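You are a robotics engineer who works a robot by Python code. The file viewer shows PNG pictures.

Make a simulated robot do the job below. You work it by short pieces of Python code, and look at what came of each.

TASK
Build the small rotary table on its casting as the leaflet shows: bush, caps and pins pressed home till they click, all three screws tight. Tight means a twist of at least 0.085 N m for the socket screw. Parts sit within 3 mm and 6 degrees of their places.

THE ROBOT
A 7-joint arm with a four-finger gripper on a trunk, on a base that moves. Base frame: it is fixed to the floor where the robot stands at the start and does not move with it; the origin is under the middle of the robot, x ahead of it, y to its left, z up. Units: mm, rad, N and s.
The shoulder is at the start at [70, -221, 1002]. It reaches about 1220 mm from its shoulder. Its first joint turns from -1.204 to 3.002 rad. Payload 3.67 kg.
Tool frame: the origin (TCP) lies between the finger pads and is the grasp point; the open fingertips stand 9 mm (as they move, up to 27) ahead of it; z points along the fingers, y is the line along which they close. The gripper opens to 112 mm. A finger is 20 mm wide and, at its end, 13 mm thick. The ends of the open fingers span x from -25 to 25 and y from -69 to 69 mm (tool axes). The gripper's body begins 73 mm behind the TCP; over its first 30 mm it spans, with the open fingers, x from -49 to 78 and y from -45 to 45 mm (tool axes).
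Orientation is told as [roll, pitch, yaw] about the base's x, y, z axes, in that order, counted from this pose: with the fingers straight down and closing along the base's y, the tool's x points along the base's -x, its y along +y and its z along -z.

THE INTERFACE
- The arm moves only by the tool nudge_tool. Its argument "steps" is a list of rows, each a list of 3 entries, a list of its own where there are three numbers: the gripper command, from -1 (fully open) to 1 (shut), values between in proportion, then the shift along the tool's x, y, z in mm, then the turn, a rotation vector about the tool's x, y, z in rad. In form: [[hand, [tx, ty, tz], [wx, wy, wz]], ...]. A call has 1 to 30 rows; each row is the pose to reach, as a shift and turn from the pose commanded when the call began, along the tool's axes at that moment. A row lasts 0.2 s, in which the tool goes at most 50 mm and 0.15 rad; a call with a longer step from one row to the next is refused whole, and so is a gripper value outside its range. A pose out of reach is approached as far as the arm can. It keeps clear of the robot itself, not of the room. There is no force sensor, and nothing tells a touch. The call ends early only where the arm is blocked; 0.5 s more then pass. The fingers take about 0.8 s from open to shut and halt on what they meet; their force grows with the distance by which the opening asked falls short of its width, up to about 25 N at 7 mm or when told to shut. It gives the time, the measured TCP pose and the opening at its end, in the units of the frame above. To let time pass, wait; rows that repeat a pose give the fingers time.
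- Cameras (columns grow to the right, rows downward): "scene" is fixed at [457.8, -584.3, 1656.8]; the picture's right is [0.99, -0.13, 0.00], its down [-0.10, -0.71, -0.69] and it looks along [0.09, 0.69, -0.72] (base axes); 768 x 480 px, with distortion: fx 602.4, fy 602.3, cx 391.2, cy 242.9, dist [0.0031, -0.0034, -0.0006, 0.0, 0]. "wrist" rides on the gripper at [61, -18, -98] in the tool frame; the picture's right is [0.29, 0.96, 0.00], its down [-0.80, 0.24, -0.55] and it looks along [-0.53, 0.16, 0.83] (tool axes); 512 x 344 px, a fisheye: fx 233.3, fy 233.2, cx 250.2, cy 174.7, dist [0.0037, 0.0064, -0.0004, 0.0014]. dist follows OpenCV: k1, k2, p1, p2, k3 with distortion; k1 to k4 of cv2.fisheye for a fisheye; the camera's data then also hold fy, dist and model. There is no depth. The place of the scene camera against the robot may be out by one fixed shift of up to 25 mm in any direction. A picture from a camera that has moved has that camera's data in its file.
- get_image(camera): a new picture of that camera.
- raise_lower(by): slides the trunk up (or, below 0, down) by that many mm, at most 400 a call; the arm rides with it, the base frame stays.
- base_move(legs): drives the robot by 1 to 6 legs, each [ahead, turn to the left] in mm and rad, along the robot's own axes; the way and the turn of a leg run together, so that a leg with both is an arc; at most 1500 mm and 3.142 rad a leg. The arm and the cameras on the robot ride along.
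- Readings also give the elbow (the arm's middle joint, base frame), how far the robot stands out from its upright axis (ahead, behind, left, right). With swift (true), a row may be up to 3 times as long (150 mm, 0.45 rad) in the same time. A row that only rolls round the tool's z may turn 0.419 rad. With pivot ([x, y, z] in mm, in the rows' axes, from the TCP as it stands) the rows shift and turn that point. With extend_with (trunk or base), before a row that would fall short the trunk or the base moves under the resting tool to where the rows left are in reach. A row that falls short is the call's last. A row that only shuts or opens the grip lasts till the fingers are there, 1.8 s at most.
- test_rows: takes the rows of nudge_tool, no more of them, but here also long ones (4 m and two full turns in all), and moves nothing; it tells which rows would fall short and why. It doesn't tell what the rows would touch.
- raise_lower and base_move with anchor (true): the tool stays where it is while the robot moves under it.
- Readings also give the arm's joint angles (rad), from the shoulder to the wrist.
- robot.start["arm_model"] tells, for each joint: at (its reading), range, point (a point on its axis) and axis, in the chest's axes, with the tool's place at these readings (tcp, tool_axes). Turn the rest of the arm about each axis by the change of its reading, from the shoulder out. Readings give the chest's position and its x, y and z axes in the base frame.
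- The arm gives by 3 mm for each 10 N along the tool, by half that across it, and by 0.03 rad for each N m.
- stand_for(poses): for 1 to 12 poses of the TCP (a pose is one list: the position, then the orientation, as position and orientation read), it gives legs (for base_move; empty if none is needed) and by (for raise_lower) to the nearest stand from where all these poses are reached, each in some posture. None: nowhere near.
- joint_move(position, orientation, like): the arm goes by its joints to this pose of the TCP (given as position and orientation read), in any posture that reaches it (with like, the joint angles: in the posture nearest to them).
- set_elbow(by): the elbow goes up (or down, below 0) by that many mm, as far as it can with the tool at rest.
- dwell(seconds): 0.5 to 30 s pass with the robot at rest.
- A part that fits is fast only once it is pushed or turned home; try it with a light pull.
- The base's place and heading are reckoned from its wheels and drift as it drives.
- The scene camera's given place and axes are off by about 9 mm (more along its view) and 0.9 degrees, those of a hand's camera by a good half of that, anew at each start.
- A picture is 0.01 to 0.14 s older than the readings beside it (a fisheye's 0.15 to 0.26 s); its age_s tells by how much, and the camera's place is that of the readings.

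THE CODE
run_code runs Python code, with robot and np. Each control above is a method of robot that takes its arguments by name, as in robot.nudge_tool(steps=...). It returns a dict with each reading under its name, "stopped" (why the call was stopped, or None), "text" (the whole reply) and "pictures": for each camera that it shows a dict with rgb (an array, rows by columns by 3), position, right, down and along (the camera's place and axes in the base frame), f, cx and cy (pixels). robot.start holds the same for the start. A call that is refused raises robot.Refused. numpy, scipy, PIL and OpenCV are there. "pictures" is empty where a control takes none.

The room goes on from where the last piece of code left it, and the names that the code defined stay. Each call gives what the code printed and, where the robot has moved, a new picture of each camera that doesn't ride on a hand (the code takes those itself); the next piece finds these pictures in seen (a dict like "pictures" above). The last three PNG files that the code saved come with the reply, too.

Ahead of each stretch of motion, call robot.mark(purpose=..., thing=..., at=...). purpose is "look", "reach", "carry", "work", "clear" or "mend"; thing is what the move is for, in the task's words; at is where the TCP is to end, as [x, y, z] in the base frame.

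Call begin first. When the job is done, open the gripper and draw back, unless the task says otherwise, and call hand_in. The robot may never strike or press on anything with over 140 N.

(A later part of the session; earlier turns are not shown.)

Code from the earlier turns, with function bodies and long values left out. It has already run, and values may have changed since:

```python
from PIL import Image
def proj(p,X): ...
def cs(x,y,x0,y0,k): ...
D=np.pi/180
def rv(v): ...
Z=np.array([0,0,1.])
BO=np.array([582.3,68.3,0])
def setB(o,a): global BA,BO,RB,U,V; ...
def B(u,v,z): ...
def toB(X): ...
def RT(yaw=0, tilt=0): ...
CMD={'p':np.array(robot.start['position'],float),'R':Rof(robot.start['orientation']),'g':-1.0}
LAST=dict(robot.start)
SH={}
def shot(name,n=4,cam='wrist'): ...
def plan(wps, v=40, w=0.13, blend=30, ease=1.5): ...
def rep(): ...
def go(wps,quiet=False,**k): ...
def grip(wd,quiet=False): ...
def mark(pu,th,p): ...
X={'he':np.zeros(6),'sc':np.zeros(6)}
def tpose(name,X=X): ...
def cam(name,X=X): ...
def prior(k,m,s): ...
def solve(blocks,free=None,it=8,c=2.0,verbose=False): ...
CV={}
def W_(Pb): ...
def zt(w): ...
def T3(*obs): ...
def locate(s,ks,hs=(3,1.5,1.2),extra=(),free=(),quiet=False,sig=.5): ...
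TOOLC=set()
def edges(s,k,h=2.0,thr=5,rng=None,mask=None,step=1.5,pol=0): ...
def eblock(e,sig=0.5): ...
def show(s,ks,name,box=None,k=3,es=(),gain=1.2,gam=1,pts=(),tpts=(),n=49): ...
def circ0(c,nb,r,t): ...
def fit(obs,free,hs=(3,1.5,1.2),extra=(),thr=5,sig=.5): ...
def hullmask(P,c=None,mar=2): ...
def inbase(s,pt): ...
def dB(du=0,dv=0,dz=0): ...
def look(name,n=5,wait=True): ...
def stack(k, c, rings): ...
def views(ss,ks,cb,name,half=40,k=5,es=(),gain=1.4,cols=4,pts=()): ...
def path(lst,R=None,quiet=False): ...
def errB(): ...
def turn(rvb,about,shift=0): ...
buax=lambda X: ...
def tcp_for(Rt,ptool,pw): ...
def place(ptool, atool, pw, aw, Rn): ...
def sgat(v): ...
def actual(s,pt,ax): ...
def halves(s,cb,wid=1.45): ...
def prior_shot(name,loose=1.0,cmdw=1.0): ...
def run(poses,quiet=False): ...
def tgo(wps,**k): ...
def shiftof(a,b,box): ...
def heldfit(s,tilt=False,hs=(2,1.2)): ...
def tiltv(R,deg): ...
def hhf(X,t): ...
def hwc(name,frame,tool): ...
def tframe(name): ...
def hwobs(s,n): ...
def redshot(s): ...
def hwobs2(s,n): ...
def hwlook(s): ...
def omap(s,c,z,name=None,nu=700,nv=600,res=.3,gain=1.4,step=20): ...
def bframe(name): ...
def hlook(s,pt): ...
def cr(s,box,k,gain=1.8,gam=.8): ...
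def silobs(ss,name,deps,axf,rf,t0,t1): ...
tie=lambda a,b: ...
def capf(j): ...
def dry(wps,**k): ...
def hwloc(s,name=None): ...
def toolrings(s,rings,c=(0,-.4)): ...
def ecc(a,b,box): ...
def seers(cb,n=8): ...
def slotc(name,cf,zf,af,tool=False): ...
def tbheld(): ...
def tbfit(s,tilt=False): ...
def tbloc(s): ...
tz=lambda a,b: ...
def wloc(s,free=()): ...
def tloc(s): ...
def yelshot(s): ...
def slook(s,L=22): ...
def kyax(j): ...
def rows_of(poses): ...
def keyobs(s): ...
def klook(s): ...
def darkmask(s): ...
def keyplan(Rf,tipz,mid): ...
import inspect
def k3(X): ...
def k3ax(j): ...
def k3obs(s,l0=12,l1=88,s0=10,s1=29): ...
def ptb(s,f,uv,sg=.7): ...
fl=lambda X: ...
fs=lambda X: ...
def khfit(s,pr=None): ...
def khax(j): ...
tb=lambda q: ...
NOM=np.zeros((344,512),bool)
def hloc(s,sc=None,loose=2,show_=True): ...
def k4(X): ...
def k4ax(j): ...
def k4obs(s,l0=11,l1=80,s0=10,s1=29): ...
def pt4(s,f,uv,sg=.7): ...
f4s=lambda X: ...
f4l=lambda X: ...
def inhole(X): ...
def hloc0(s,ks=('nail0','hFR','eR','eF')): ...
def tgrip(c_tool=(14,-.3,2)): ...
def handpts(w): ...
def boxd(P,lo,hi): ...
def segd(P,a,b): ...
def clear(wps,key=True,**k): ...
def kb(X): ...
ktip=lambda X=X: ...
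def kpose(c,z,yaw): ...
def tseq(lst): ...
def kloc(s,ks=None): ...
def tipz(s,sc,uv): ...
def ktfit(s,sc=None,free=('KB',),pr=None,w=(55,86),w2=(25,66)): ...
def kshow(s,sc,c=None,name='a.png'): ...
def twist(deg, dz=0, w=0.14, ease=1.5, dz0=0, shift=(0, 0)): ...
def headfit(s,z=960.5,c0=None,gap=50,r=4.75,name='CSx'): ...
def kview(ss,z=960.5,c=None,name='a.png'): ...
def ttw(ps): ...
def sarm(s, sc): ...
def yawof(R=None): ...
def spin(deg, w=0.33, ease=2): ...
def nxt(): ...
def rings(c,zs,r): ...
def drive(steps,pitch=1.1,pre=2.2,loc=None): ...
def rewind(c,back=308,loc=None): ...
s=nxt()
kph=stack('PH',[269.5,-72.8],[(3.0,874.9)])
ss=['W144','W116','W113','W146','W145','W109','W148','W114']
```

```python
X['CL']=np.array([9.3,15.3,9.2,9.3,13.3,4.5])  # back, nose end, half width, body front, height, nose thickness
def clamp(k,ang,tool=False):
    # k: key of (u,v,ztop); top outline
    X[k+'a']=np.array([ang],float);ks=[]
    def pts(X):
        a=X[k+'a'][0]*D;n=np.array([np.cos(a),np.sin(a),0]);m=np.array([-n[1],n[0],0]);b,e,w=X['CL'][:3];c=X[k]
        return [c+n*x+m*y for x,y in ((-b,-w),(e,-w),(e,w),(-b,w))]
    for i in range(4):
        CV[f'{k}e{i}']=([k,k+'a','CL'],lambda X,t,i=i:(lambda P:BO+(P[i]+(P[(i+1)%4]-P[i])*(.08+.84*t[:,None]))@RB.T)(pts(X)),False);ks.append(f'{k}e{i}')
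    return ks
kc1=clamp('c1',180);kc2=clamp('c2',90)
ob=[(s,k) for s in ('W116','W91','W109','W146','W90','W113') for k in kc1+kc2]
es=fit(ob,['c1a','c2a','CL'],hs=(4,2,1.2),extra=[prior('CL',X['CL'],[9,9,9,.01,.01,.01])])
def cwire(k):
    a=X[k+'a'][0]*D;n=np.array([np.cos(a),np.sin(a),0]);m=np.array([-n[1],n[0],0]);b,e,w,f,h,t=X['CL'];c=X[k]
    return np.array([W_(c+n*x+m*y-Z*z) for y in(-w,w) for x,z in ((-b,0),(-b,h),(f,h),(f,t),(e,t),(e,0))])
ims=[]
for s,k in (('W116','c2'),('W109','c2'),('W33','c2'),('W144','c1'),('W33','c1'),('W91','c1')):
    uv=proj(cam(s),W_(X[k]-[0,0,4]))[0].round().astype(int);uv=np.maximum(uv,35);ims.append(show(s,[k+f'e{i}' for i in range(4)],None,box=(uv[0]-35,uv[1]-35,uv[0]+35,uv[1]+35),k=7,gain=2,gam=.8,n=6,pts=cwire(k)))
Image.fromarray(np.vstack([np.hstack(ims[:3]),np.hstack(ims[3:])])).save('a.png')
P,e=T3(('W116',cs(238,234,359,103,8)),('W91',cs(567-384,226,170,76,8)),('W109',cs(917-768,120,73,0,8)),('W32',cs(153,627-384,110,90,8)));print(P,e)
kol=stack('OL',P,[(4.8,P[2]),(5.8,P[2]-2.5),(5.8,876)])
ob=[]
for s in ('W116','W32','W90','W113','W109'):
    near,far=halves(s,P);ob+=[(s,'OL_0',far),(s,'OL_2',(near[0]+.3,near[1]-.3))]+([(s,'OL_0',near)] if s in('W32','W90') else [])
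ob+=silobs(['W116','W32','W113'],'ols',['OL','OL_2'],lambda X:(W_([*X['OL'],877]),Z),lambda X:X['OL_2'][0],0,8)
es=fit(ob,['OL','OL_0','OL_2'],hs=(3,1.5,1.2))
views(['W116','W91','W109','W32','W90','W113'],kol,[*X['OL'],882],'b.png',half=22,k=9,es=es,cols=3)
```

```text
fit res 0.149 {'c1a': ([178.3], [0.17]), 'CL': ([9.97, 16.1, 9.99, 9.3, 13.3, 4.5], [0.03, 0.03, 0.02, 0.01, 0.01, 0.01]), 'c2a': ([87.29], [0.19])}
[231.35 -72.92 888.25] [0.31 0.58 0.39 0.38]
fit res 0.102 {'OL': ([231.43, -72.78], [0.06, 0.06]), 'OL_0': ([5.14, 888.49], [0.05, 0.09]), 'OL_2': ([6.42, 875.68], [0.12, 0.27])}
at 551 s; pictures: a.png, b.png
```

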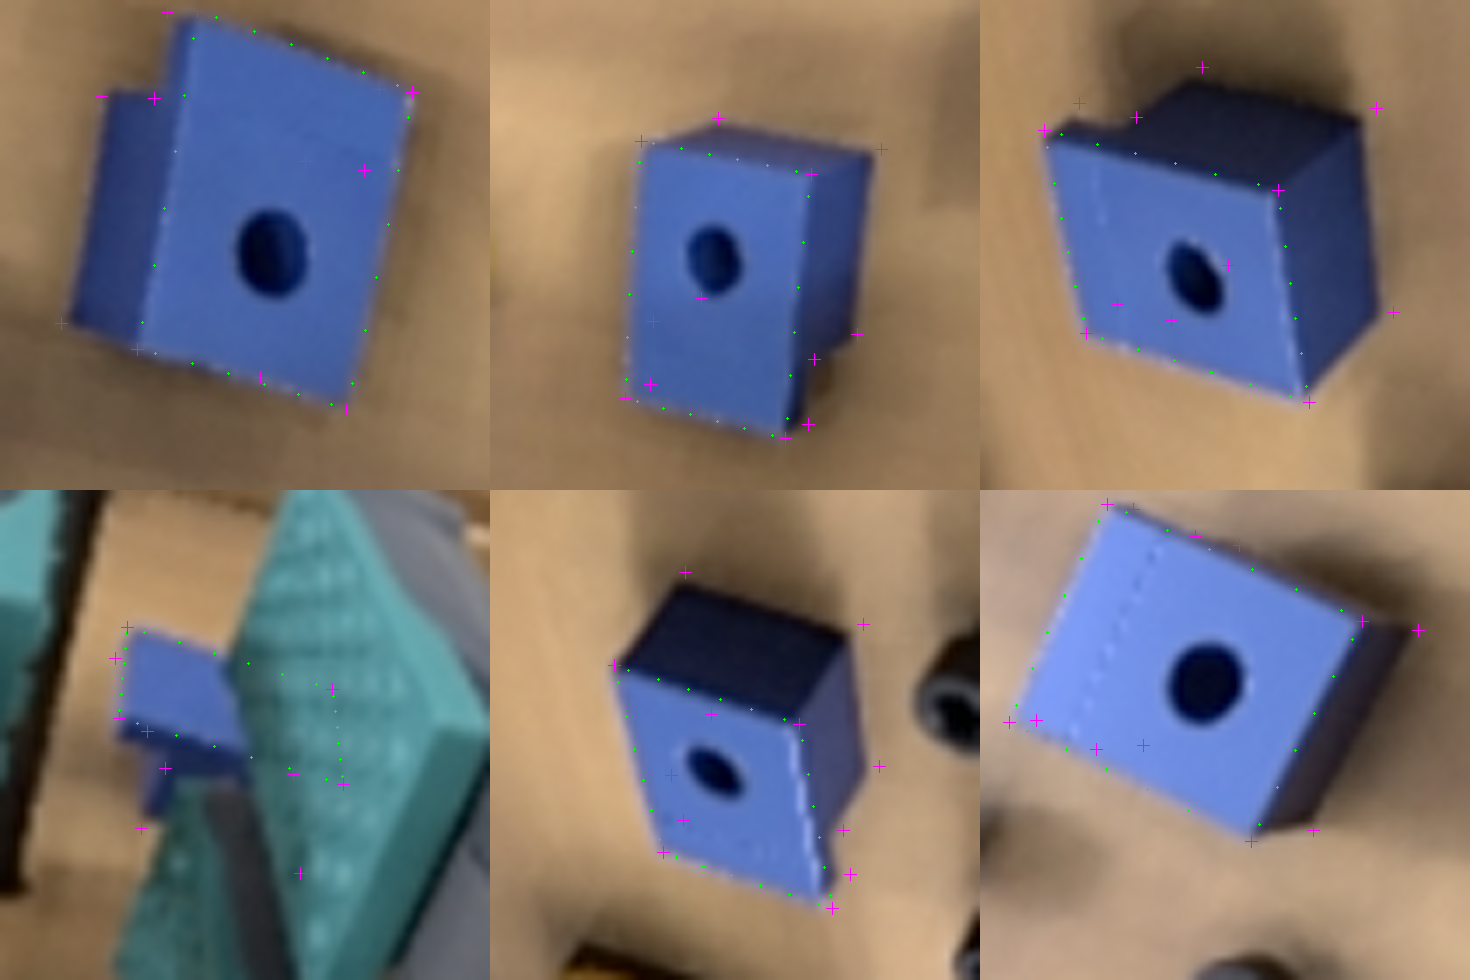

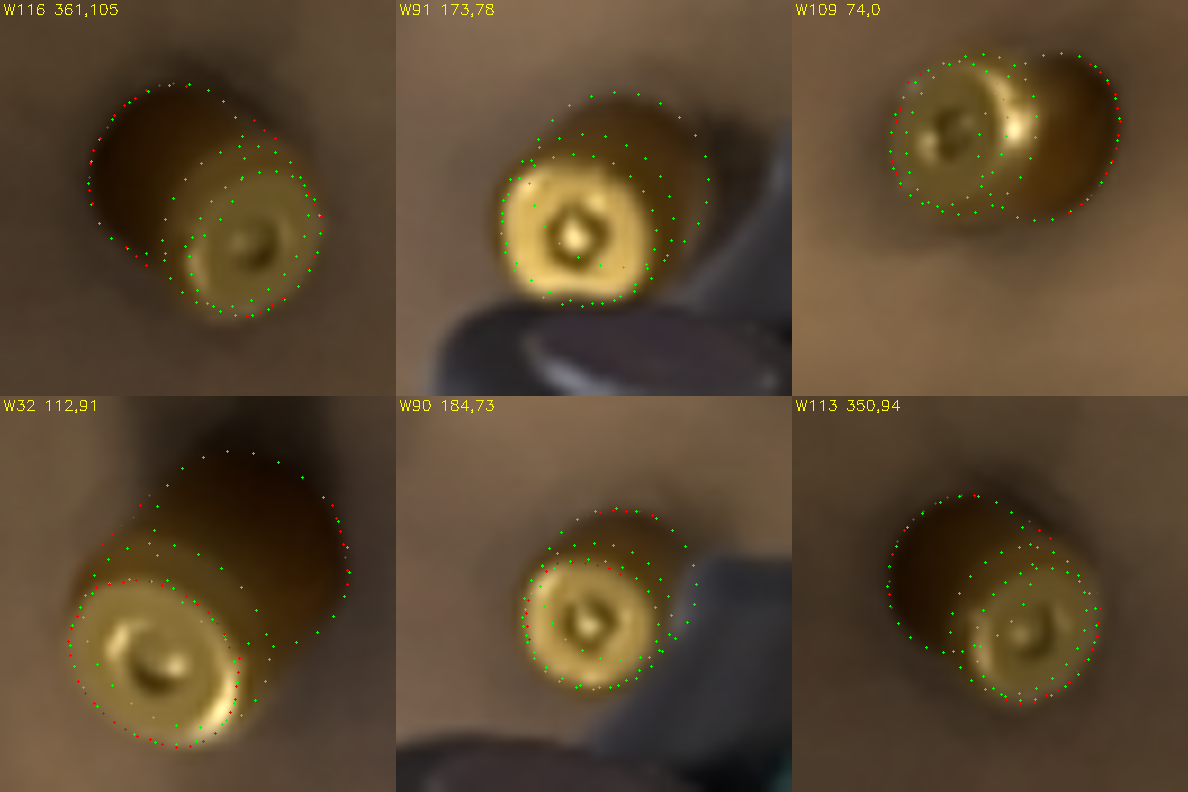

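```python
X['CL'][3:]=(10,12,3)
print([(k,X[k]) for k in CV['hFL'][0]],[(k,X[k]) for k in CV['hBR'][0]])
hol={k:toB(CV[k][1](X,np.linspace(0,2*np.pi,13)[:-1]).mean(0)) for k in ('hFL','hBR','hFR','hBL')};print(hol)
print(RT(0,15).T@RB)
def RC(nose,tilt=15): return RT(nose+90,tilt)     # hand for a clamp whose nose points at this angle
CH=np.array([14.0,-.3,20.3])   # clamp's hole (top face) in the tool
def cpose(c,nose,dz=0): R=RC(nose);return tcp_for(R,CH,W_(np.array(c)+[0,0,dz])),R
R=RC(180);p,_=cpose([0,0,0],180);print('pad corners',[ (toB(p+R@np.array([x,0,zt(20)]))).round(1) for x in (25,5,-5,-25)])
aFL=np.degrees(np.arctan2(*(X['C'][:2]-hol['hFL'][:2])[::-1]));aBR=np.degrees(np.arctan2(*(X['C'][:2]-hol['hBR'][:2])[::-1]))%360;print(aFL,aBR)
up=[(dB(0,0,30),CMD['R']),kpose((90,-20),990,40),kpose((180,-50),960,130)]
for y in (230,250,270):
    print(y,tseq(up+[kpose(X['PH'],900,y),kpose(X['PH'],867,y)]))
pk=up+[kpose(X['PH'],900,240),kpose(X['PH'],867,240),kpose(X['PH'],910,240)]
print('c1',tseq(pk+[cpose(X['c1'],178.3,100),cpose(X['c1'],178.3),cpose(X['c1'],178.3,100),cpose(hol['hBR'],aBR,60),cpose(hol['hBR'],aBR,12)]))
print('c1 FL',tseq(pk+[cpose(X['c1'],178.3,100),cpose(X['c1'],178.3),cpose(X['c1'],178.3,100),cpose([60,-50,990],110),cpose(hol['hFL'],aFL,60),cpose(hol['hFL'],aFL,12)]))
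```

```text
[('C', array([ -0.71,   1.5 , 935.31,   2.34])), ('hFL', array([-47.79, -45.81,   2.96]))] [('C', array([ -0.71,   1.5 , 935.31,   2.34])), ('hBR', array([46.4 , 48.64,  2.85]))]
{'hFL': array([-47.79, -45.81, 935.31]), 'hBR': array([ 46.4 ,  48.64, 935.31]), 'hFR': array([ 49.74, -52.56, 935.31]), 'hBL': array([-51.02,  51.59, 935.31])}
[[-0.   -0.97 -0.26]
 [-1.   -0.    0.  ]
 [-0.    0.26 -0.97]]
pad corners [array([-9. ,  0.3, -9.1]), array([10.4,  0.3, -3.9]), array([20. ,  0.3, -1.3]), array([39.3,  0.3,  3.8])]
45.136840122185795 225.0214244701901
230 every row is in reach
250 every row is in reach
270 every row is in reach
c1 every row is in reach
c1 FL every row is in reach
at 551 s; pictures: scene
```

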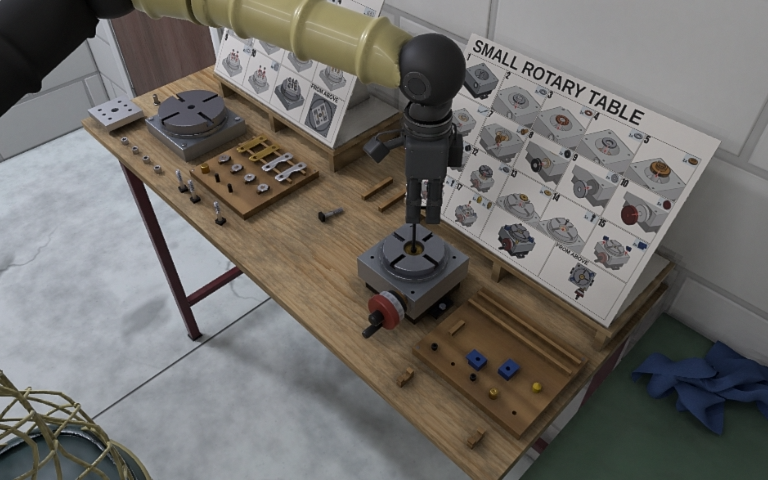

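```python
src=inspect.getsource(run).replace("r=robot.nudge_tool(steps=rows_of(ch))","rows=rows_of(ch);ww=np.array([[0,0,0]]+[q[2] for q in rows]);sw=max(np.linalg.norm(vr(rv(a).T@rv(b))) for a,b in zip(ww[:-1],ww[1:]))>.1495;r=robot.nudge_tool(steps=rows,**({'swift':True} if sw else {}))");RUNSRC=src;exec(src)
mark('clear','centre screw',dB(0,0,10))
tc=toB(CMD['p']+CMD['R']@ktip())
go([kpose(tc[:2],tc[2]+1.8,-42)+(None,2),kpose(tc[:2],tc[2]+12,-42)+(None,4)],w=.06,blend=1)
s=nxt();look(s,wait=False);kloc(s);shot('S211',8,'scene');zs,v=sarm(s,'S211');print(np.c_[zs,v][16:80:4].T.round(0));print(LAST['opening'])
kshow(s,'S211');
```

```text
t 552.3 cmd [   7.13   10.05 1058.8 ] err [0.56 0.64 0.7 ] mrad [-3. -2. -1.] open 5.3 q [ 1.83 -0.31 -1.4   1.65 -1.81  1.46  2.65]
W211 d [ 0.37  0.17 -0.39] mrad [ 0.6   5.31 -1.12] sd [0.19 0.18 0.13] res 0.13 tip [ -1.15   0.72 961.99]
[[ -4.  -3.  -2.  -1.   0.   1.   2.   3.   4.   5.   6.   7.   8.   9.  10.  11.]
 [ 93. 119. 105.  60.  23.   4.  -0.  10.  39.  81. 128. 164. 173. 160. 142. 124.]]
5.3
at 552 s; pictures: scene, a.png
```

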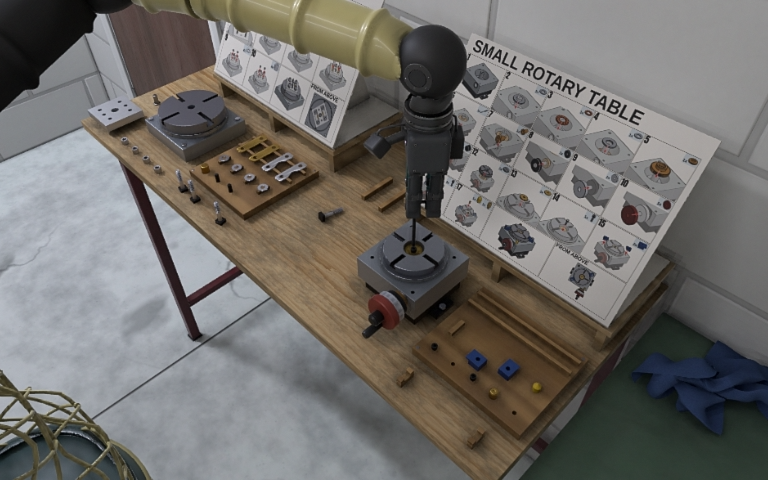

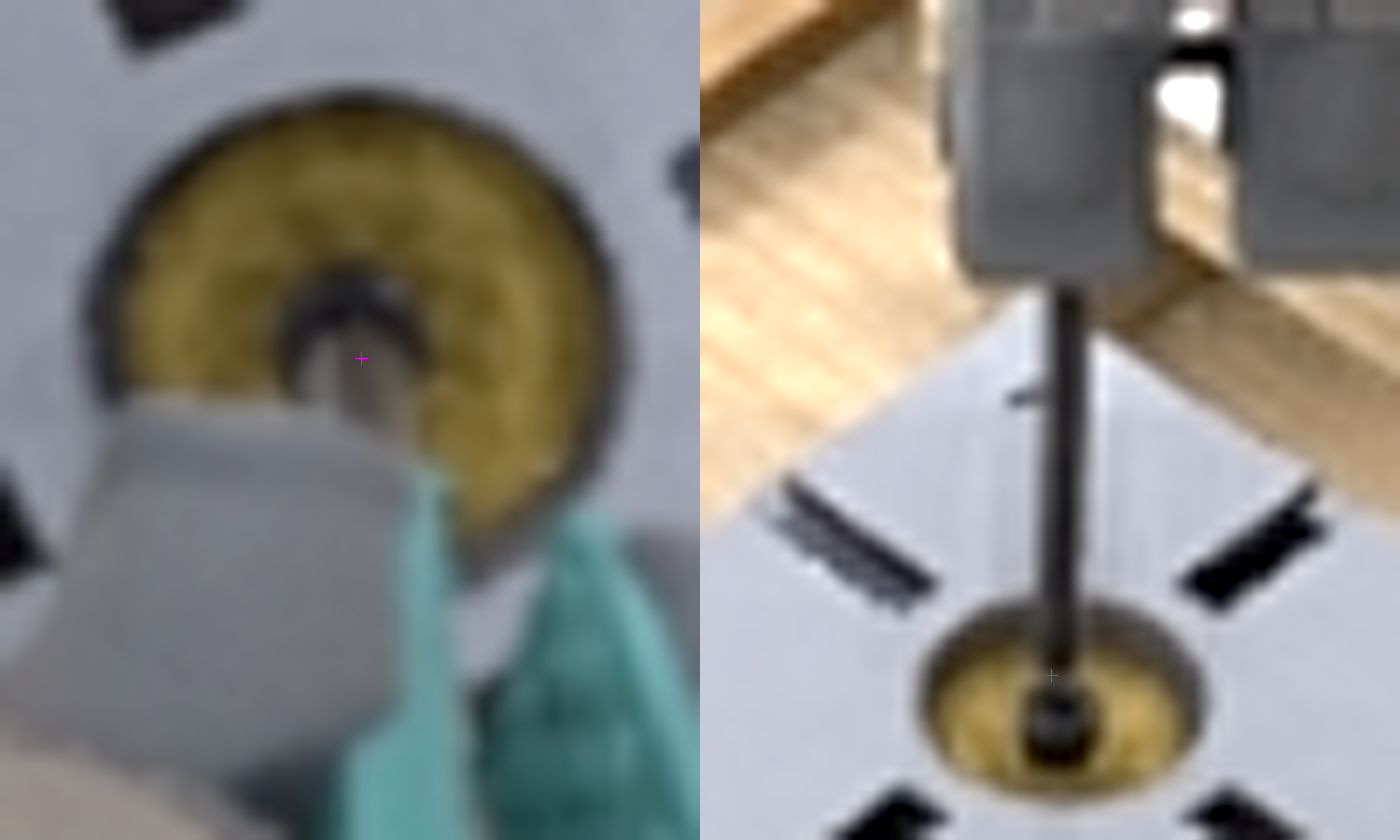

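```python
X['KB'][2]=2.8
w=[kpose((10,-3),985,-25),kpose((95,-28),985,60),kpose((190,-52),950,155),kpose((262,-70),910,235),kpose(X['PH'],882,250)+(None,10)]
k=dict(v=30,w=.24,ease=2.5)
print(dry(w,**k));print(clear(w,key=False,**k));print([np.round(toB(p+R@ktip())).tolist() for p,R,g in plan(w,**k)])
mark('carry','hex key',kpose(X['PH'],868,250)[0])
tgo(w,**k)
s=nxt();look(s);shot('S212',10,'scene')
def tyloc(s,ks,loose=2,keymask=True):
    SH[s]['prior']=prior_shot(s,loose=loose)
    if keymask: c,l=kb(X);SH[s]['hmask']=SH[s]['mask']|hullmask(np.array([c+l*a+np.array(d) for a in (0,93) for d in ((0,3,0),(0,-3,0),(3,0,0),(-3,0,0))]),mar=1)
    es=locate(s,ks);print('tip',inbase(s,ktip()));return es
TYK=['c10','c20','OL_0','SC3_0']+kc1+kc2
es=tyloc(s,TYK);print(X['PH'])
show(s,TYK+['PH_0','kend','PT_0'],'a.png',box=(190,0,400,150),k=7,es=es,gain=1.6,gam=.8,n=14);
```

```text
(26, 'every row is in reach')
{'bench': (92.5, 25), 'cast': (101.9, 0), 'table': (78.2, 0), 'hw': (98.3, 11), 'handle': (145.6, 12), 'tray': (77.5, 25), 'leaf': (114.8, 0)}
[[1.0, -0.0, 967.0], [6.0, -2.0, 977.0], [16.0, -6.0, 985.0], [30.0, -11.0, 985.0], [44.0, -16.0, 985.0], [58.0, -20.0, 985.0], [71.0, -23.0, 985.0], [84.0, -26.0, 985.0], [98.0, -29.0, 984.0], [113.0, -32.0, 979.0], [127.0, -35.0, 974.0], [141.0, -37.0, 969.0], [154.0, -41.0, 964.0], [167.0, -44.0, 959.0], [179.0, -48.0, 955.0], [191.0, -51.0, 949.0], [203.0, -54.0, 943.0], [215.0, -56.0, 936.0], [227.0, -59.0, 929.0], [239.0, -62.0, 922.0], [251.0, -66.0, 916.0], [262.0, -70.0, 907.0], [265.0, -71.0, 898.0], [268.0, -72.0, 889.0], [269.0, -72.0, 884.0], [270.0, -73.0, 882.0]]
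t 558.5 cmd [281.77 -76.57 977.4 ] err [-2.3  0.8  1.1] mrad [-1.  1.  1.] open 5.3 q [ 2.19  0.37 -0.89  1.43 -2.48  0.94 -2.4 ]
W212 tcp [281.93 -75.73 977.28] d [ 0.16  0.84 -0.12] mrad [-3.41  0.05 -1.25] sd [0.28 0.25 0.49 2.6  2.63 1.93] res 0.1605800280465246
tip [270.02 -72.08 881.87]
[269.86 -72.61]
at 559 s; pictures: scene, a.png
```

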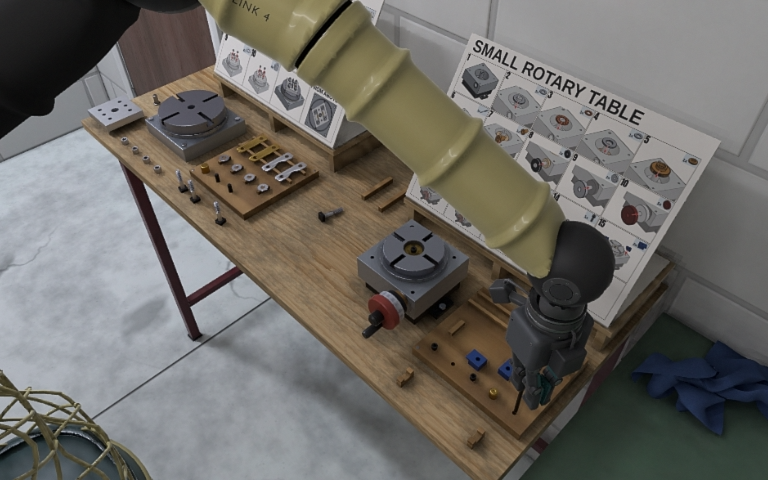

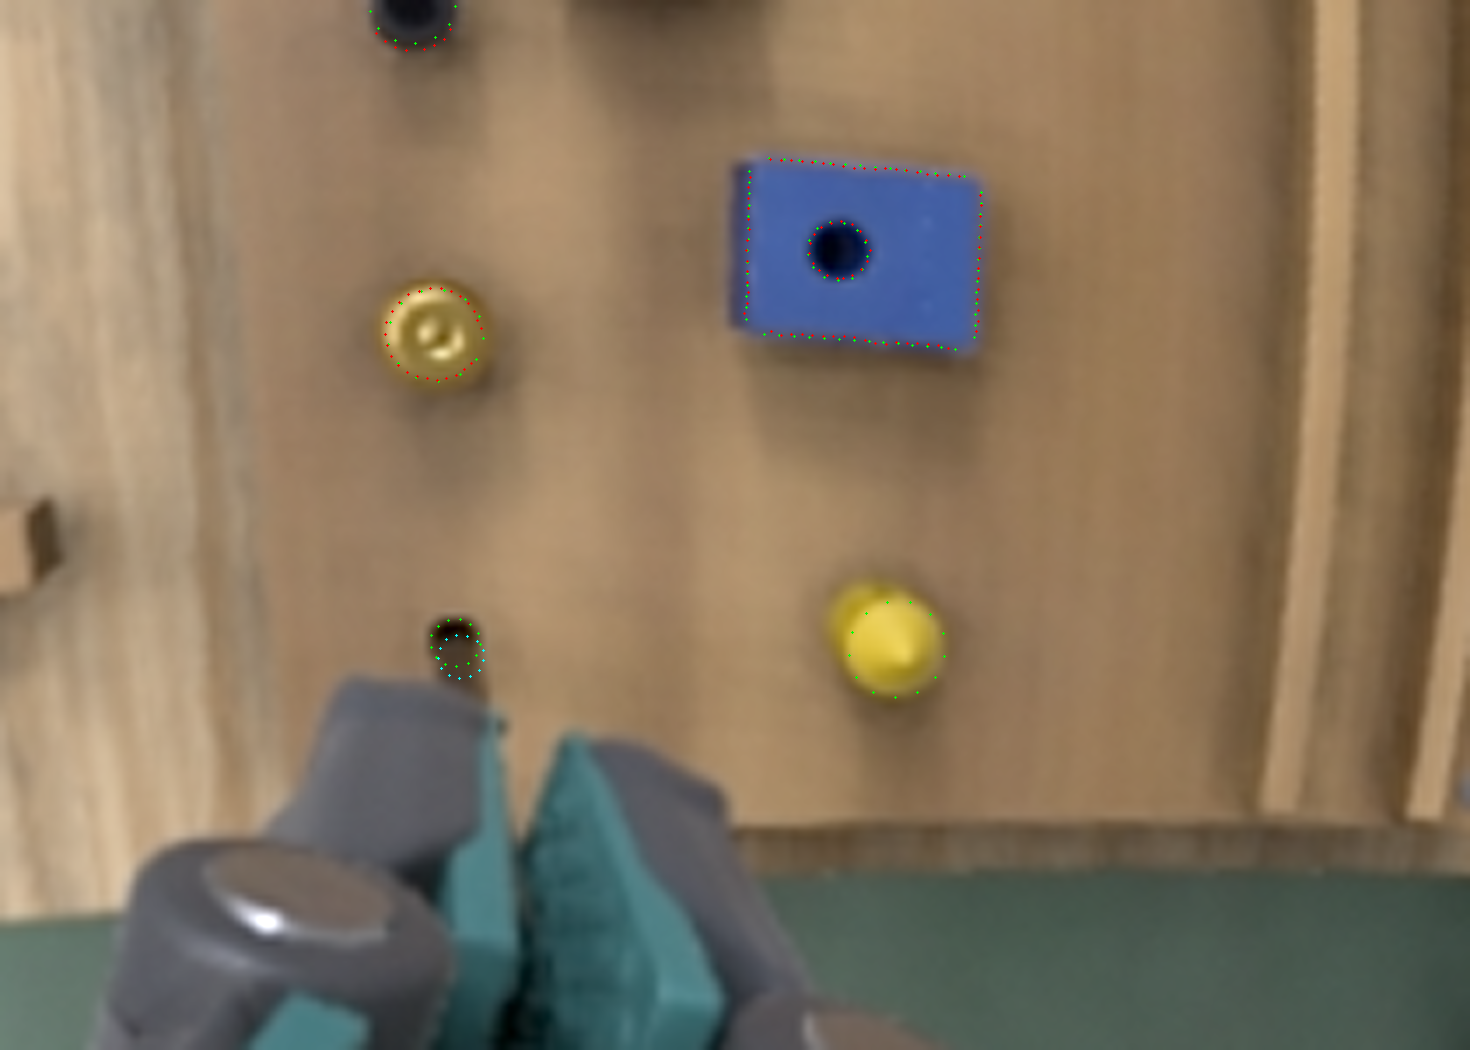

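```python
e=edges('W212','PH_0',1.5,4,rng=halves('W212',X['PH'],1.7)[0],mask=NOM);X['PH0']=X['PH'].copy();solve([eblock(e)],free=['PH']);print(X['PH'])
d=(X['PH']*.6+X['PH0']*.4)-inbase('W212',ktip())[:2];X['PH']=X['PH0'].copy();print(d)
path([(d[0]*.6,d[1]*.6,-1.5),(*d,-3.8),(*d,-5.5),(*d,-7),(*d,-8.6),(*d,-10.6)])
s=nxt();look(s);es=tyloc(s,TYK);print(errB())
kview(['W212',s],z=875,c=X['PH'])
```

```text
[269.61 -72.73]
[-0.31 -0.6 ]
t 560.5 cmd [281.46 -77.17 966.8 ] err [-0.93  2.1   1.2 ] mrad [ 1.  1. -0.] open 5.3 q [ 2.19  0.37 -0.88  1.44 -2.47  0.92 -2.41]
W213 tcp [281.31 -76.64 966.14] d [-0.15  0.53 -0.66] mrad [-1.86  1.13 -0.08] sd [0.26 0.22 0.45 2.61 2.65 1.97] res 0.12667437331360237
tip [269.29 -72.86 870.75]
[-0.93  2.1   1.  ]
at 561 s; pictures: scene, a.png
```

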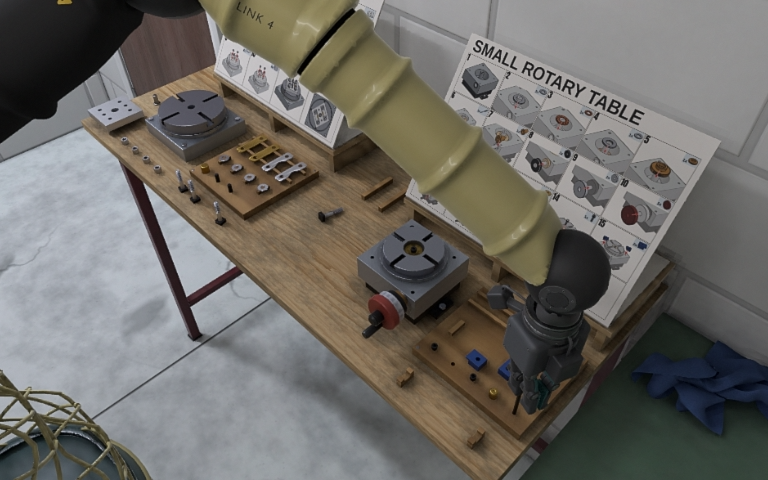

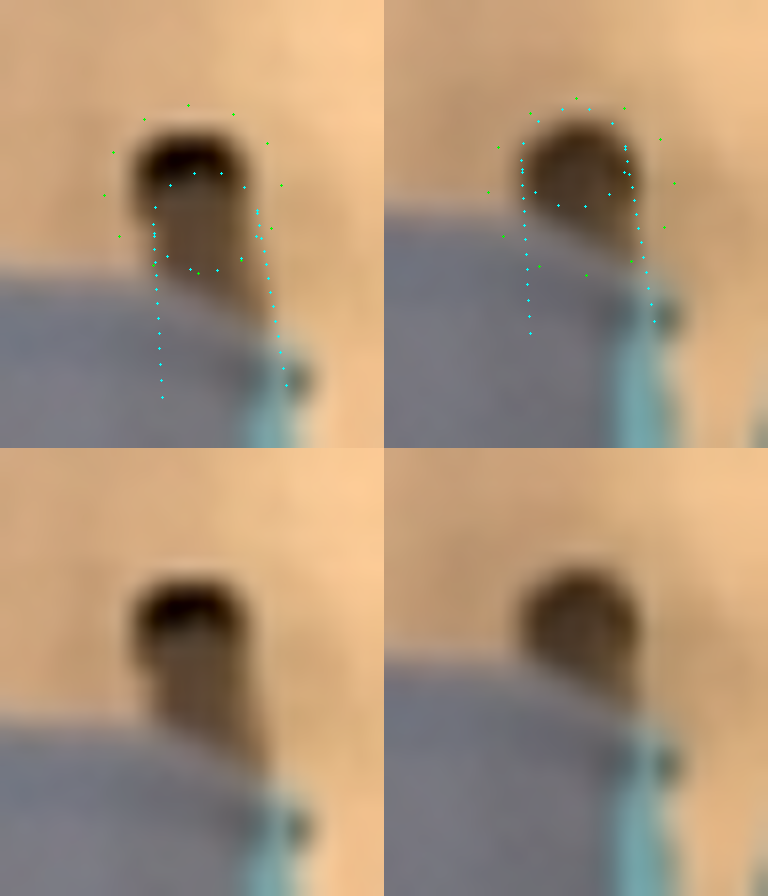

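```python
go([(dB(0.2,0,-6.5),None,None,2.2)])
s=nxt();look(s,wait=False);es=tyloc(s,TYK)
if errB()[2]<1.8:
    go([(dB(0,0,-3),None,None,2)]);s=nxt();look(s,wait=False);es=tyloc(s,TYK)
```

```text
t 562.1 cmd [281.66 -77.17 960.3 ] err [-1.5   1.63  2.1 ] mrad [ 1.  1. -2.] open 5.3 q [ 2.18  0.38 -0.88  1.44 -2.46  0.92 -2.41]
W214 tcp [281.41 -76.89 961.72] d [-0.25  0.28  1.42] mrad [ 0.73 -0.26  0.43] sd [0.25 0.21 0.44 2.62 2.66 1.93] res 0.13006295542558596
tip [269.52 -72.86 866.32]
at 562 s; pictures: scene
```

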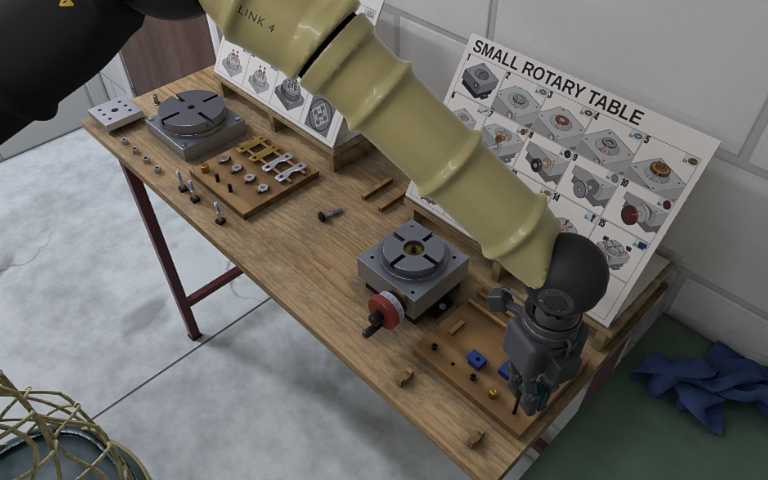

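```python
piv=CMD['p']+CMD['R']@(ktip()-[0,0,6.3]);Rc=rv(CMD['R'][:,1]*7.0*D)
print((Rc@-CMD['R'][:,2])@RB)
mark('clear','hex key',dB(0,0,40))
go([(piv+Rc@(CMD['p']-piv)+Z*1.6,Rc@CMD['R'])],v=4,w=.04)
grip(20)
s=nxt();look(s);shot('S215',10,'scene');es=tyloc(s,TYK,keymask=False)
t,R=tpose(s);c=toB(t+R@kb(X)[0]);l=(R@kb(X)[1])@RB;X['K4']=np.array([*c,l[0]/-l[2]*100,l[1]/-l[2]*100,-20.]);print(X['K4'])
a=show(s,[k for _,k in k4obs(s)],None,box=(200,50,320,220),k=6,gain=1.8,gam=.8,n=10);b=show('S215',[k for _,k in k4obs('S215')],None,box=(490,330,592,432),k=10,gain=1.8,gam=.8,n=10);Image.fromarray(np.hstack([a,b])).save('a.png')
```

```text
[ 0.11 -0.04  0.99]
t 563.4 cmd [291.78 -80.85 959.71] err [-2.56  0.65  1.69] mrad [-6.  1.  2.] open 5.3 q [ 2.2   0.46 -0.86  1.38 -2.46  1.01 -2.44]
t 564.3 cmd [291.78 -80.85 959.71] err [-2.17  0.35  1.19] mrad [-3.  2.  2.] open 20.0 q [ 2.2   0.46 -0.86  1.38 -2.46  1.   -2.44]
W215 tcp [291.53 -80.   958.98] d [-0.25  0.86 -0.72] mrad [-2.51  0.78  1.71] sd [0.25 0.21 0.46 2.6  2.65 1.86] res 0.09911675995936557
tip [268.69 -72.36 865.82]
[279.38 -75.97 957.73 -11.62   3.93 -20.  ]
at 565 s; pictures: scene, a.png
```

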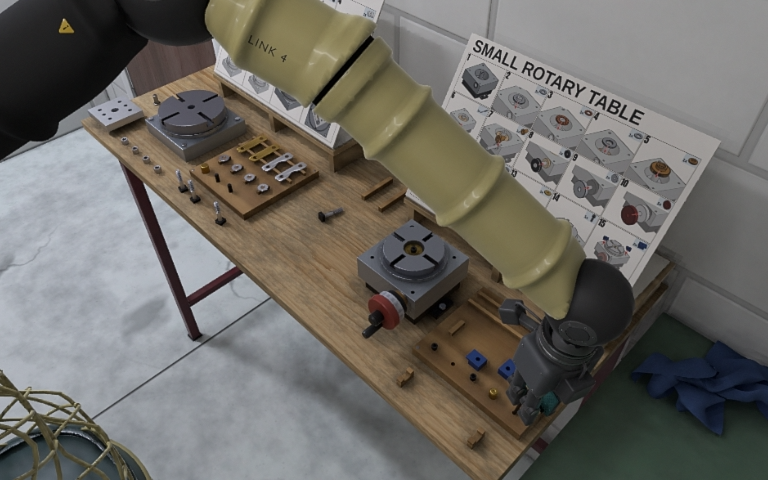

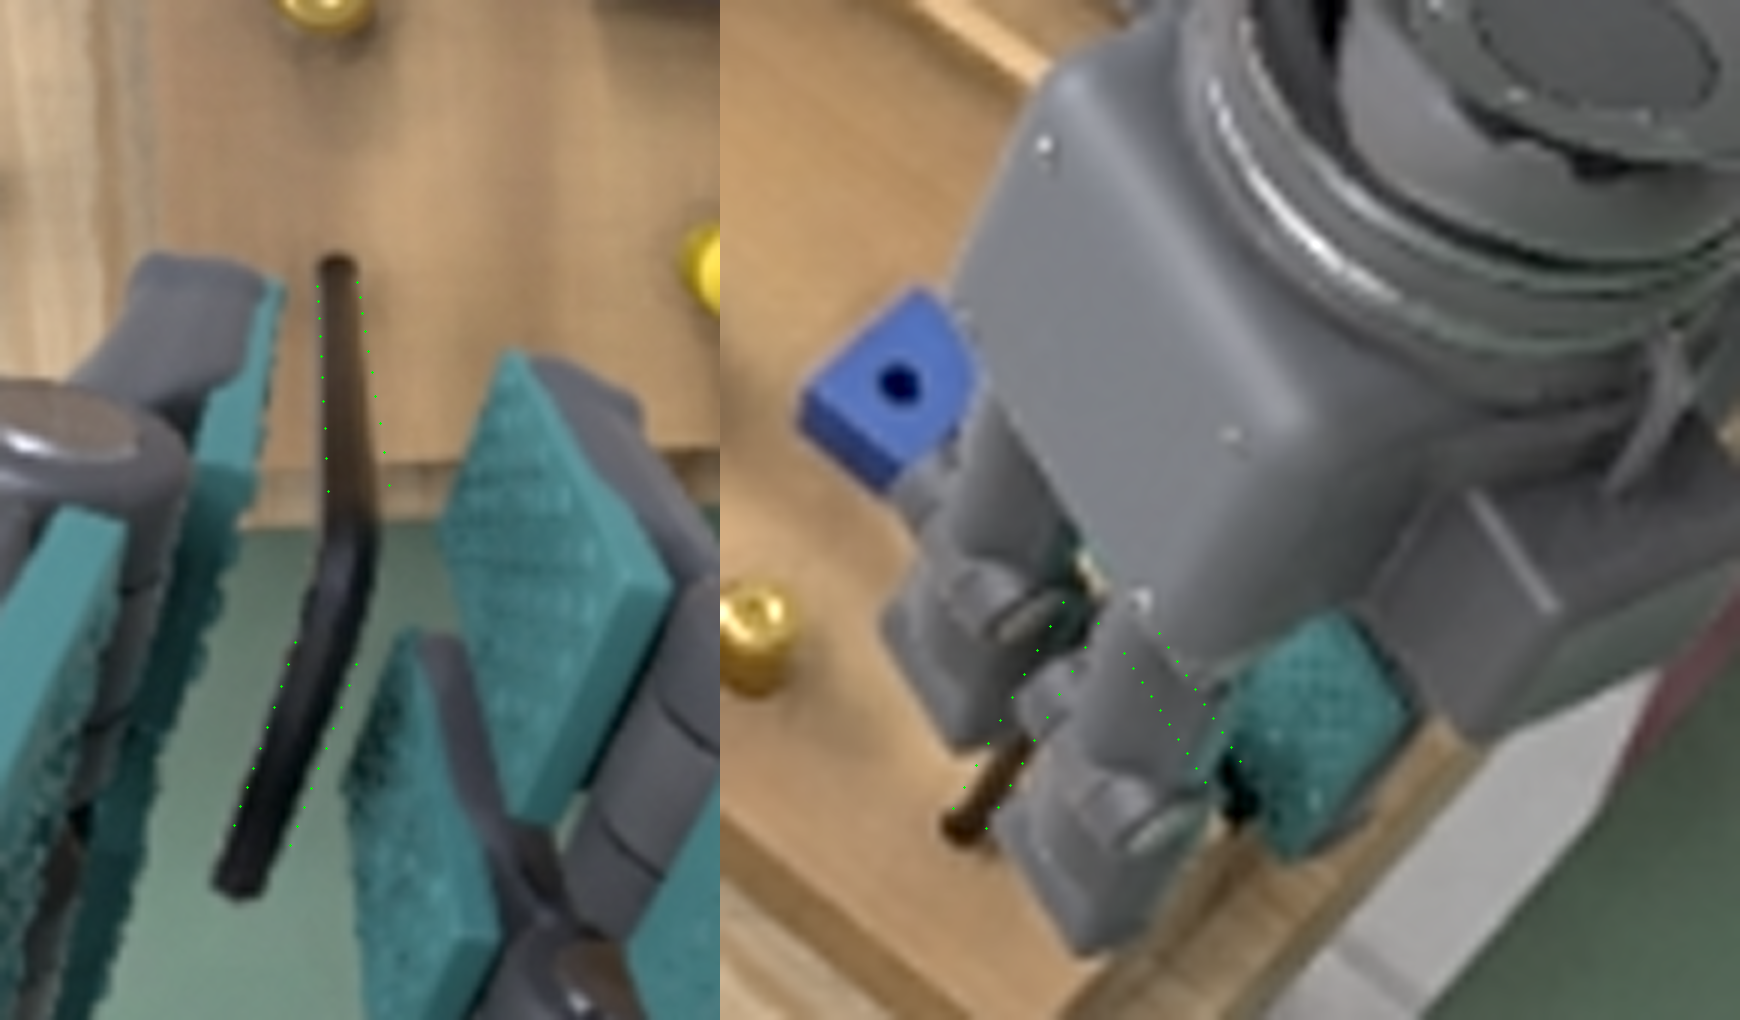

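```python
HOLE=dict(c=X['PH'].copy(),zb=866.2)
def inhole(X):
    c,l,s=k4(X);p=toB(c+l*(((HOLE['zb']+875)/2-c[2])/l[2]));return np.r_[(p[:2]-HOLE['c'])/.2,(toB(f4l(X))[2]-HOLE['zb'])/.4]
inh=(['K4'],inhole,False)
pb=[pt4('W215',f4s,cs(238,885,200,50,6),.7)]
solve(pb+[inh,prior('K4',X['K4'],[10,10,3,10,10,5])],free=['K4'])
es=fit(k4obs('W215',12,75,s0=12),['K4'],hs=(2,1.2),extra=pb+[inh]);print(toB(f4s(X)))
CH=np.array([12.6,-.3,21.6])
p1,R1=cpose(X['c1'],X['c1a'][0])
w=[(CMD['p']-CMD['R'][:,2]*42,CMD['R'],24,14),(B(235,-62,995),RT(262,8)),(p1+Z*50,R1),(p1+Z*15,R1,None,12)]
print(dry(w,v=32,ease=2),clear(w,v=32,ease=2))
mark('reach','clamp',p1)
tgo(w,v=32,ease=2)
s=nxt();look(s);TYK=['c10','SC1_0','nail0','TH_0']+kc1
es=tyloc(s,TYK,keymask=False);t,R=tpose(s);print('hole in tool',(W_(X['c1'])+Z*15-t)@R)
show(s,TYK+['SC3_0','c20'],'a.png',box=(110,0,390,260),k=4,es=es,gain=1.6,gam=.8,n=14);
```

```text
fit res 0.322 {'K4': ([282.85, -76.87, 957.43, -14.89, 5.17, -22.11], [0.51, 0.1, 0.42, 0.7, 0.24, 0.44])}
[312.12 -88.81 952.45]
(12, 'every row is in reach') {'bench': (34.9, 11), 'cast': (52.5, 11), 'table': (49.1, 11), 'hw': (36.7, 11), 'handle': (75.9, 11), 'tray': (19.9, 11), 'leaf': (110.9, 11), 'key': (9.1, 1)}
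t 568.3 cmd [187.58 -47.31 927.34] err [-1.87  2.42  0.46] mrad [-5.  4.  2.] open 23.8 q [ 2.13  0.15 -0.8   1.63 -2.48  0.59 -2.57]
W216 tcp [186.81 -45.43 927.4 ] d [-0.77  1.87  0.06] mrad [-2.99  4.12  1.25] sd [0.17 0.17 0.33 2.62 2.61 2.23] res 0.1152203199484893
tip [198.97 -46.42 831.96]
hole in tool [11.74 -2.07 21.92]
at 569 s; pictures: scene, a.png
```

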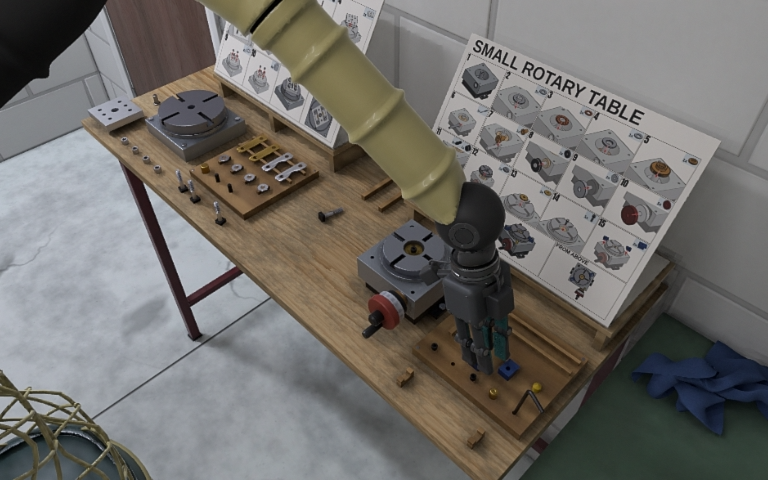

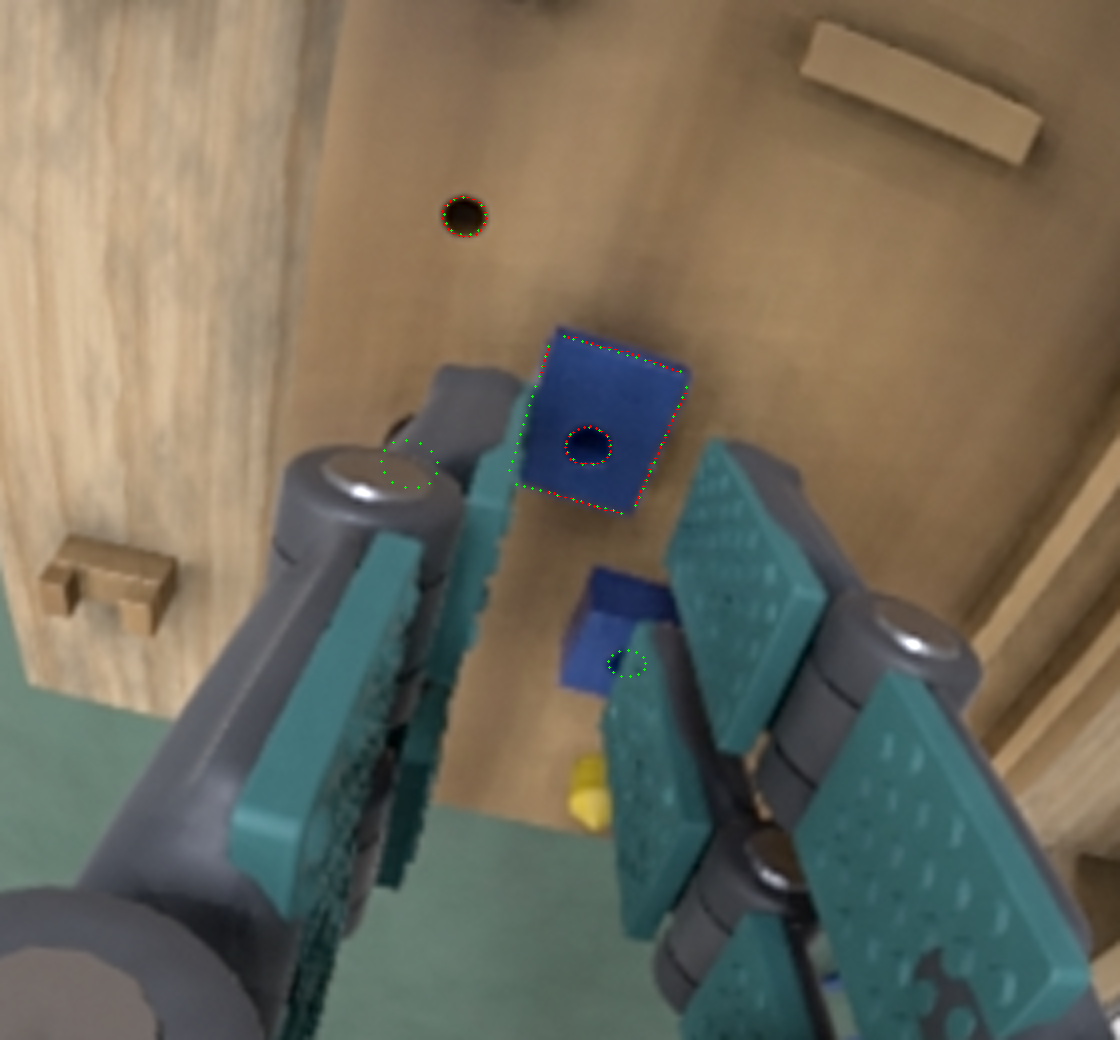

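```python
go([(dB(.5,-1.4,-4),None,None,4),(dB(.5,-1.4,-15),None,None,4)])
s=nxt();look(s);es=tyloc(s,TYK,keymask=False);t,R=tpose(s);h=(W_(X['c1'])-t)@R;print('hole in tool',h,errB())
if abs(h[1]+.3)<1.2 and abs(h[2]-CH[2])<1:
    grip(0);s=nxt();look(s);es=tyloc(s,['SC1_0','nail0','TH_0'],keymask=False)
show(s,TYK+['SC3_0','c20'],'a.png',box=(110,0,390,260),k=4,es=es,gain=1.6,gam=.8,n=14);
```

```text
t 570.8 cmd [188.08 -48.71 912.34] err [-0.79  1.94  0.96] mrad [-5.  4.  2.] open 23.8 q [ 2.12  0.16 -0.79  1.64 -2.47  0.57 -2.58]
W217 tcp [187.36 -47.69 911.92] d [-0.72  1.02 -0.43] mrad [-3.29  4.26  1.38] sd [0.14 0.19 0.32 2.65 2.6  2.33] res 0.1476178052328233
tip [199.51 -48.71 816.47]
hole in tool [12.2   0.18 21.29] [-0.65  1.96  0.76]
t 572.0 cmd [188.08 -48.71 912.34] err [-0.27  1.79  0.46] mrad [-5.  4.  2.] open 20.1 q [ 2.11  0.16 -0.79  1.63 -2.47  0.58 -2.58]
W218 tcp [187.94 -47.82 910.96] d [-0.14  0.89 -1.38] mrad [-4.36  4.11  2.46] sd [0.2  0.36 0.91 2.71 2.71 2.71] res 0.243242386174387
tip [200.1  -48.93 815.52]
at 573 s; pictures: scene, a.png
```

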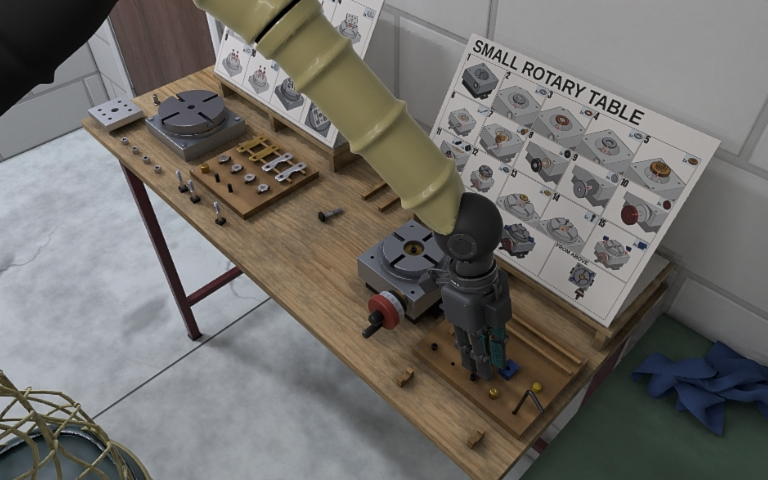

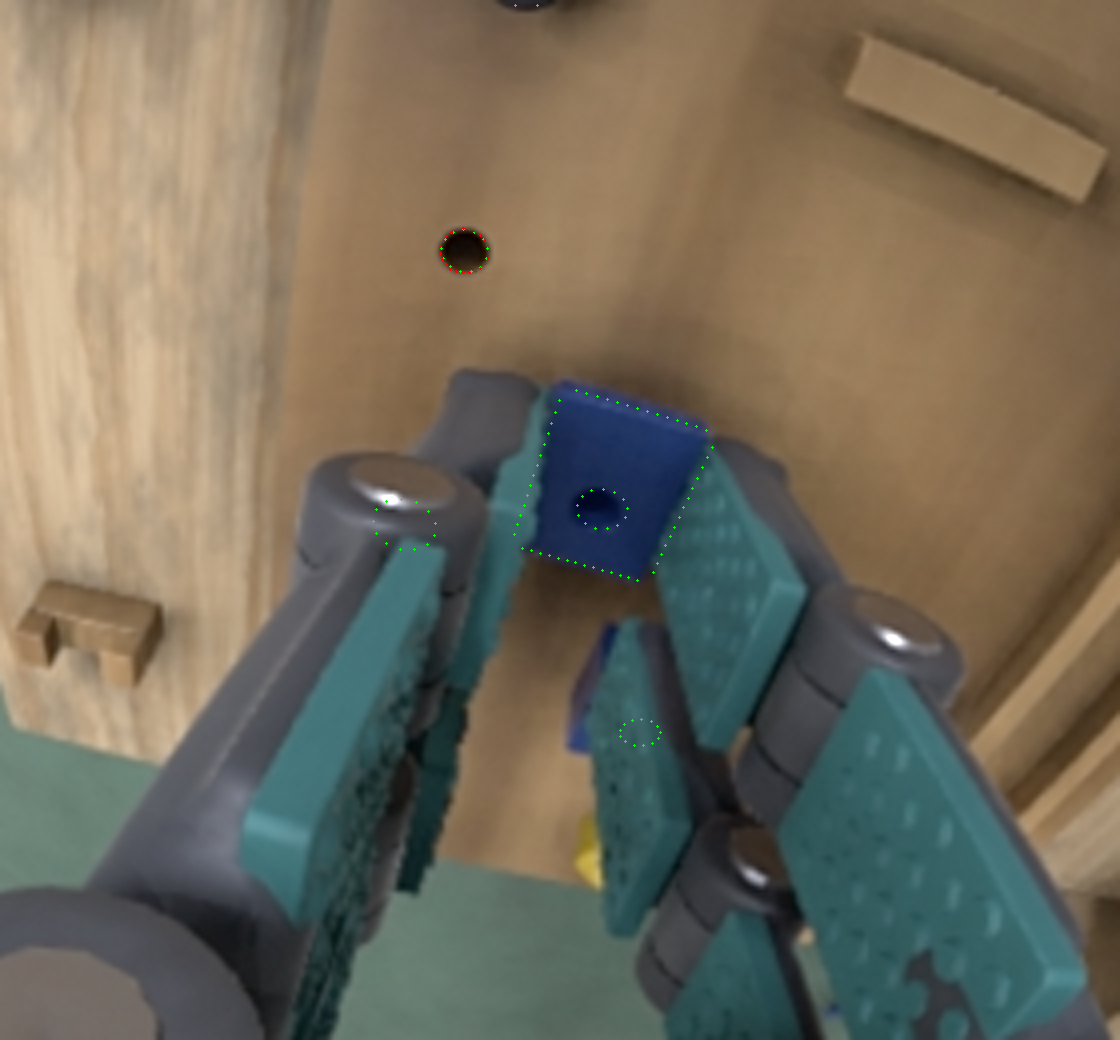

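```python
def hcf(X):
    q=X['HC'];R=rv(np.array([0,q[3],0])*D)@rv(np.array([q[5],0,0])*D)@rv(np.array([0,0,q[4]])*D);return q[:3].copy(),R[:,0],R[:,1],R[:,2]   # hole, nose, side, down
Rr=RC(180);print('down in tool',Rr.T@-Z)
X['HC']=np.array([12.2,-.2,21.3,15,0,0.]);print(hcf(X)[3])
kHC=['hch']+[f'hce{i}' for i in range(4)]
CV['hch']=(['HC'],lambda X,t:circ0(hcf(X)[0],hcf(X)[3],3.3,t),True)
def hcp(X):
    c,n,m,d=hcf(X);b,e,w=X['CL'][:3];return [c+n*x+m*y for x,y in ((-b,-w),(e,-w),(e,w),(-b,w))]
for i in range(4): CV[f'hce{i}']=(['HC'],lambda X,t,i=i:(lambda P:P[i]+(P[(i+1)%4]-P[i])*(.08+.84*t[:,None]))(hcp(X)),False)
TOOLC.update(kHC)
def hcfit(s,pr):
    SH[s]['tmask']=NOM
    ob=[(s,'hch'),(s,'hce1'),(s,'hce3',(0,.8)),(s,'hce2'),(s,'hce0',(.85,1))]
    return fit(ob,['HC'],hs=(2,1.2),thr=3,extra=[prior('HC',pr,[1,.3,.4,.4,.3,.3])])
HC0=X['HC'].copy();es=hcfit(s,HC0);HC0=X['HC'].copy()
def cplace(hole,nose,dz):
    c,n,m,d=hcf(X);N=RB@np.array([np.cos(nose*D),np.sin(nose*D),0]);R=np.stack([N,np.cross(-Z,N),-Z],1)@np.stack([n,m,d],1).T
    return W_([hole[0],hole[1],947.3+dz])-R@c,R
pB,RBr=cplace(hol['hBR'],aBR,0)
w=[(dB(0,0,45),CMD['R'],None,14),(B(140,-15,1005),RC(200)),(pB+Z*32,RBr),(pB+Z*14,RBr,None,10)]
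print(dry(w,v=24,w=.1,ease=2.5),clear(w,v=24,w=.1,ease=2.5))
show(s,kHC,'a.png',box=(220,70,330,170),k=9,es=es,gain=2,gam=.8,n=14);
```

```text
down in tool [0.26 0.   0.97]
[0.26 0.   0.97]
fit res 0.169 {'HC': ([12.05, -0.31, 20.93, 14.65, 0.15, -0.05], [0.15, 0.11, 0.35, 0.36, 0.28, 0.3])}
(16, 'every row is in reach') {'bench': (24.4, 0), 'cast': (18.9, 15), 'table': (0.0, 14), 'hw': (28.9, 0), 'handle': (65.3, 0), 'tray': (9.4, 0), 'leaf': (40.4, 15), 'key': (53.5, 0)}
at 573 s; pictures: scene, a.png
```

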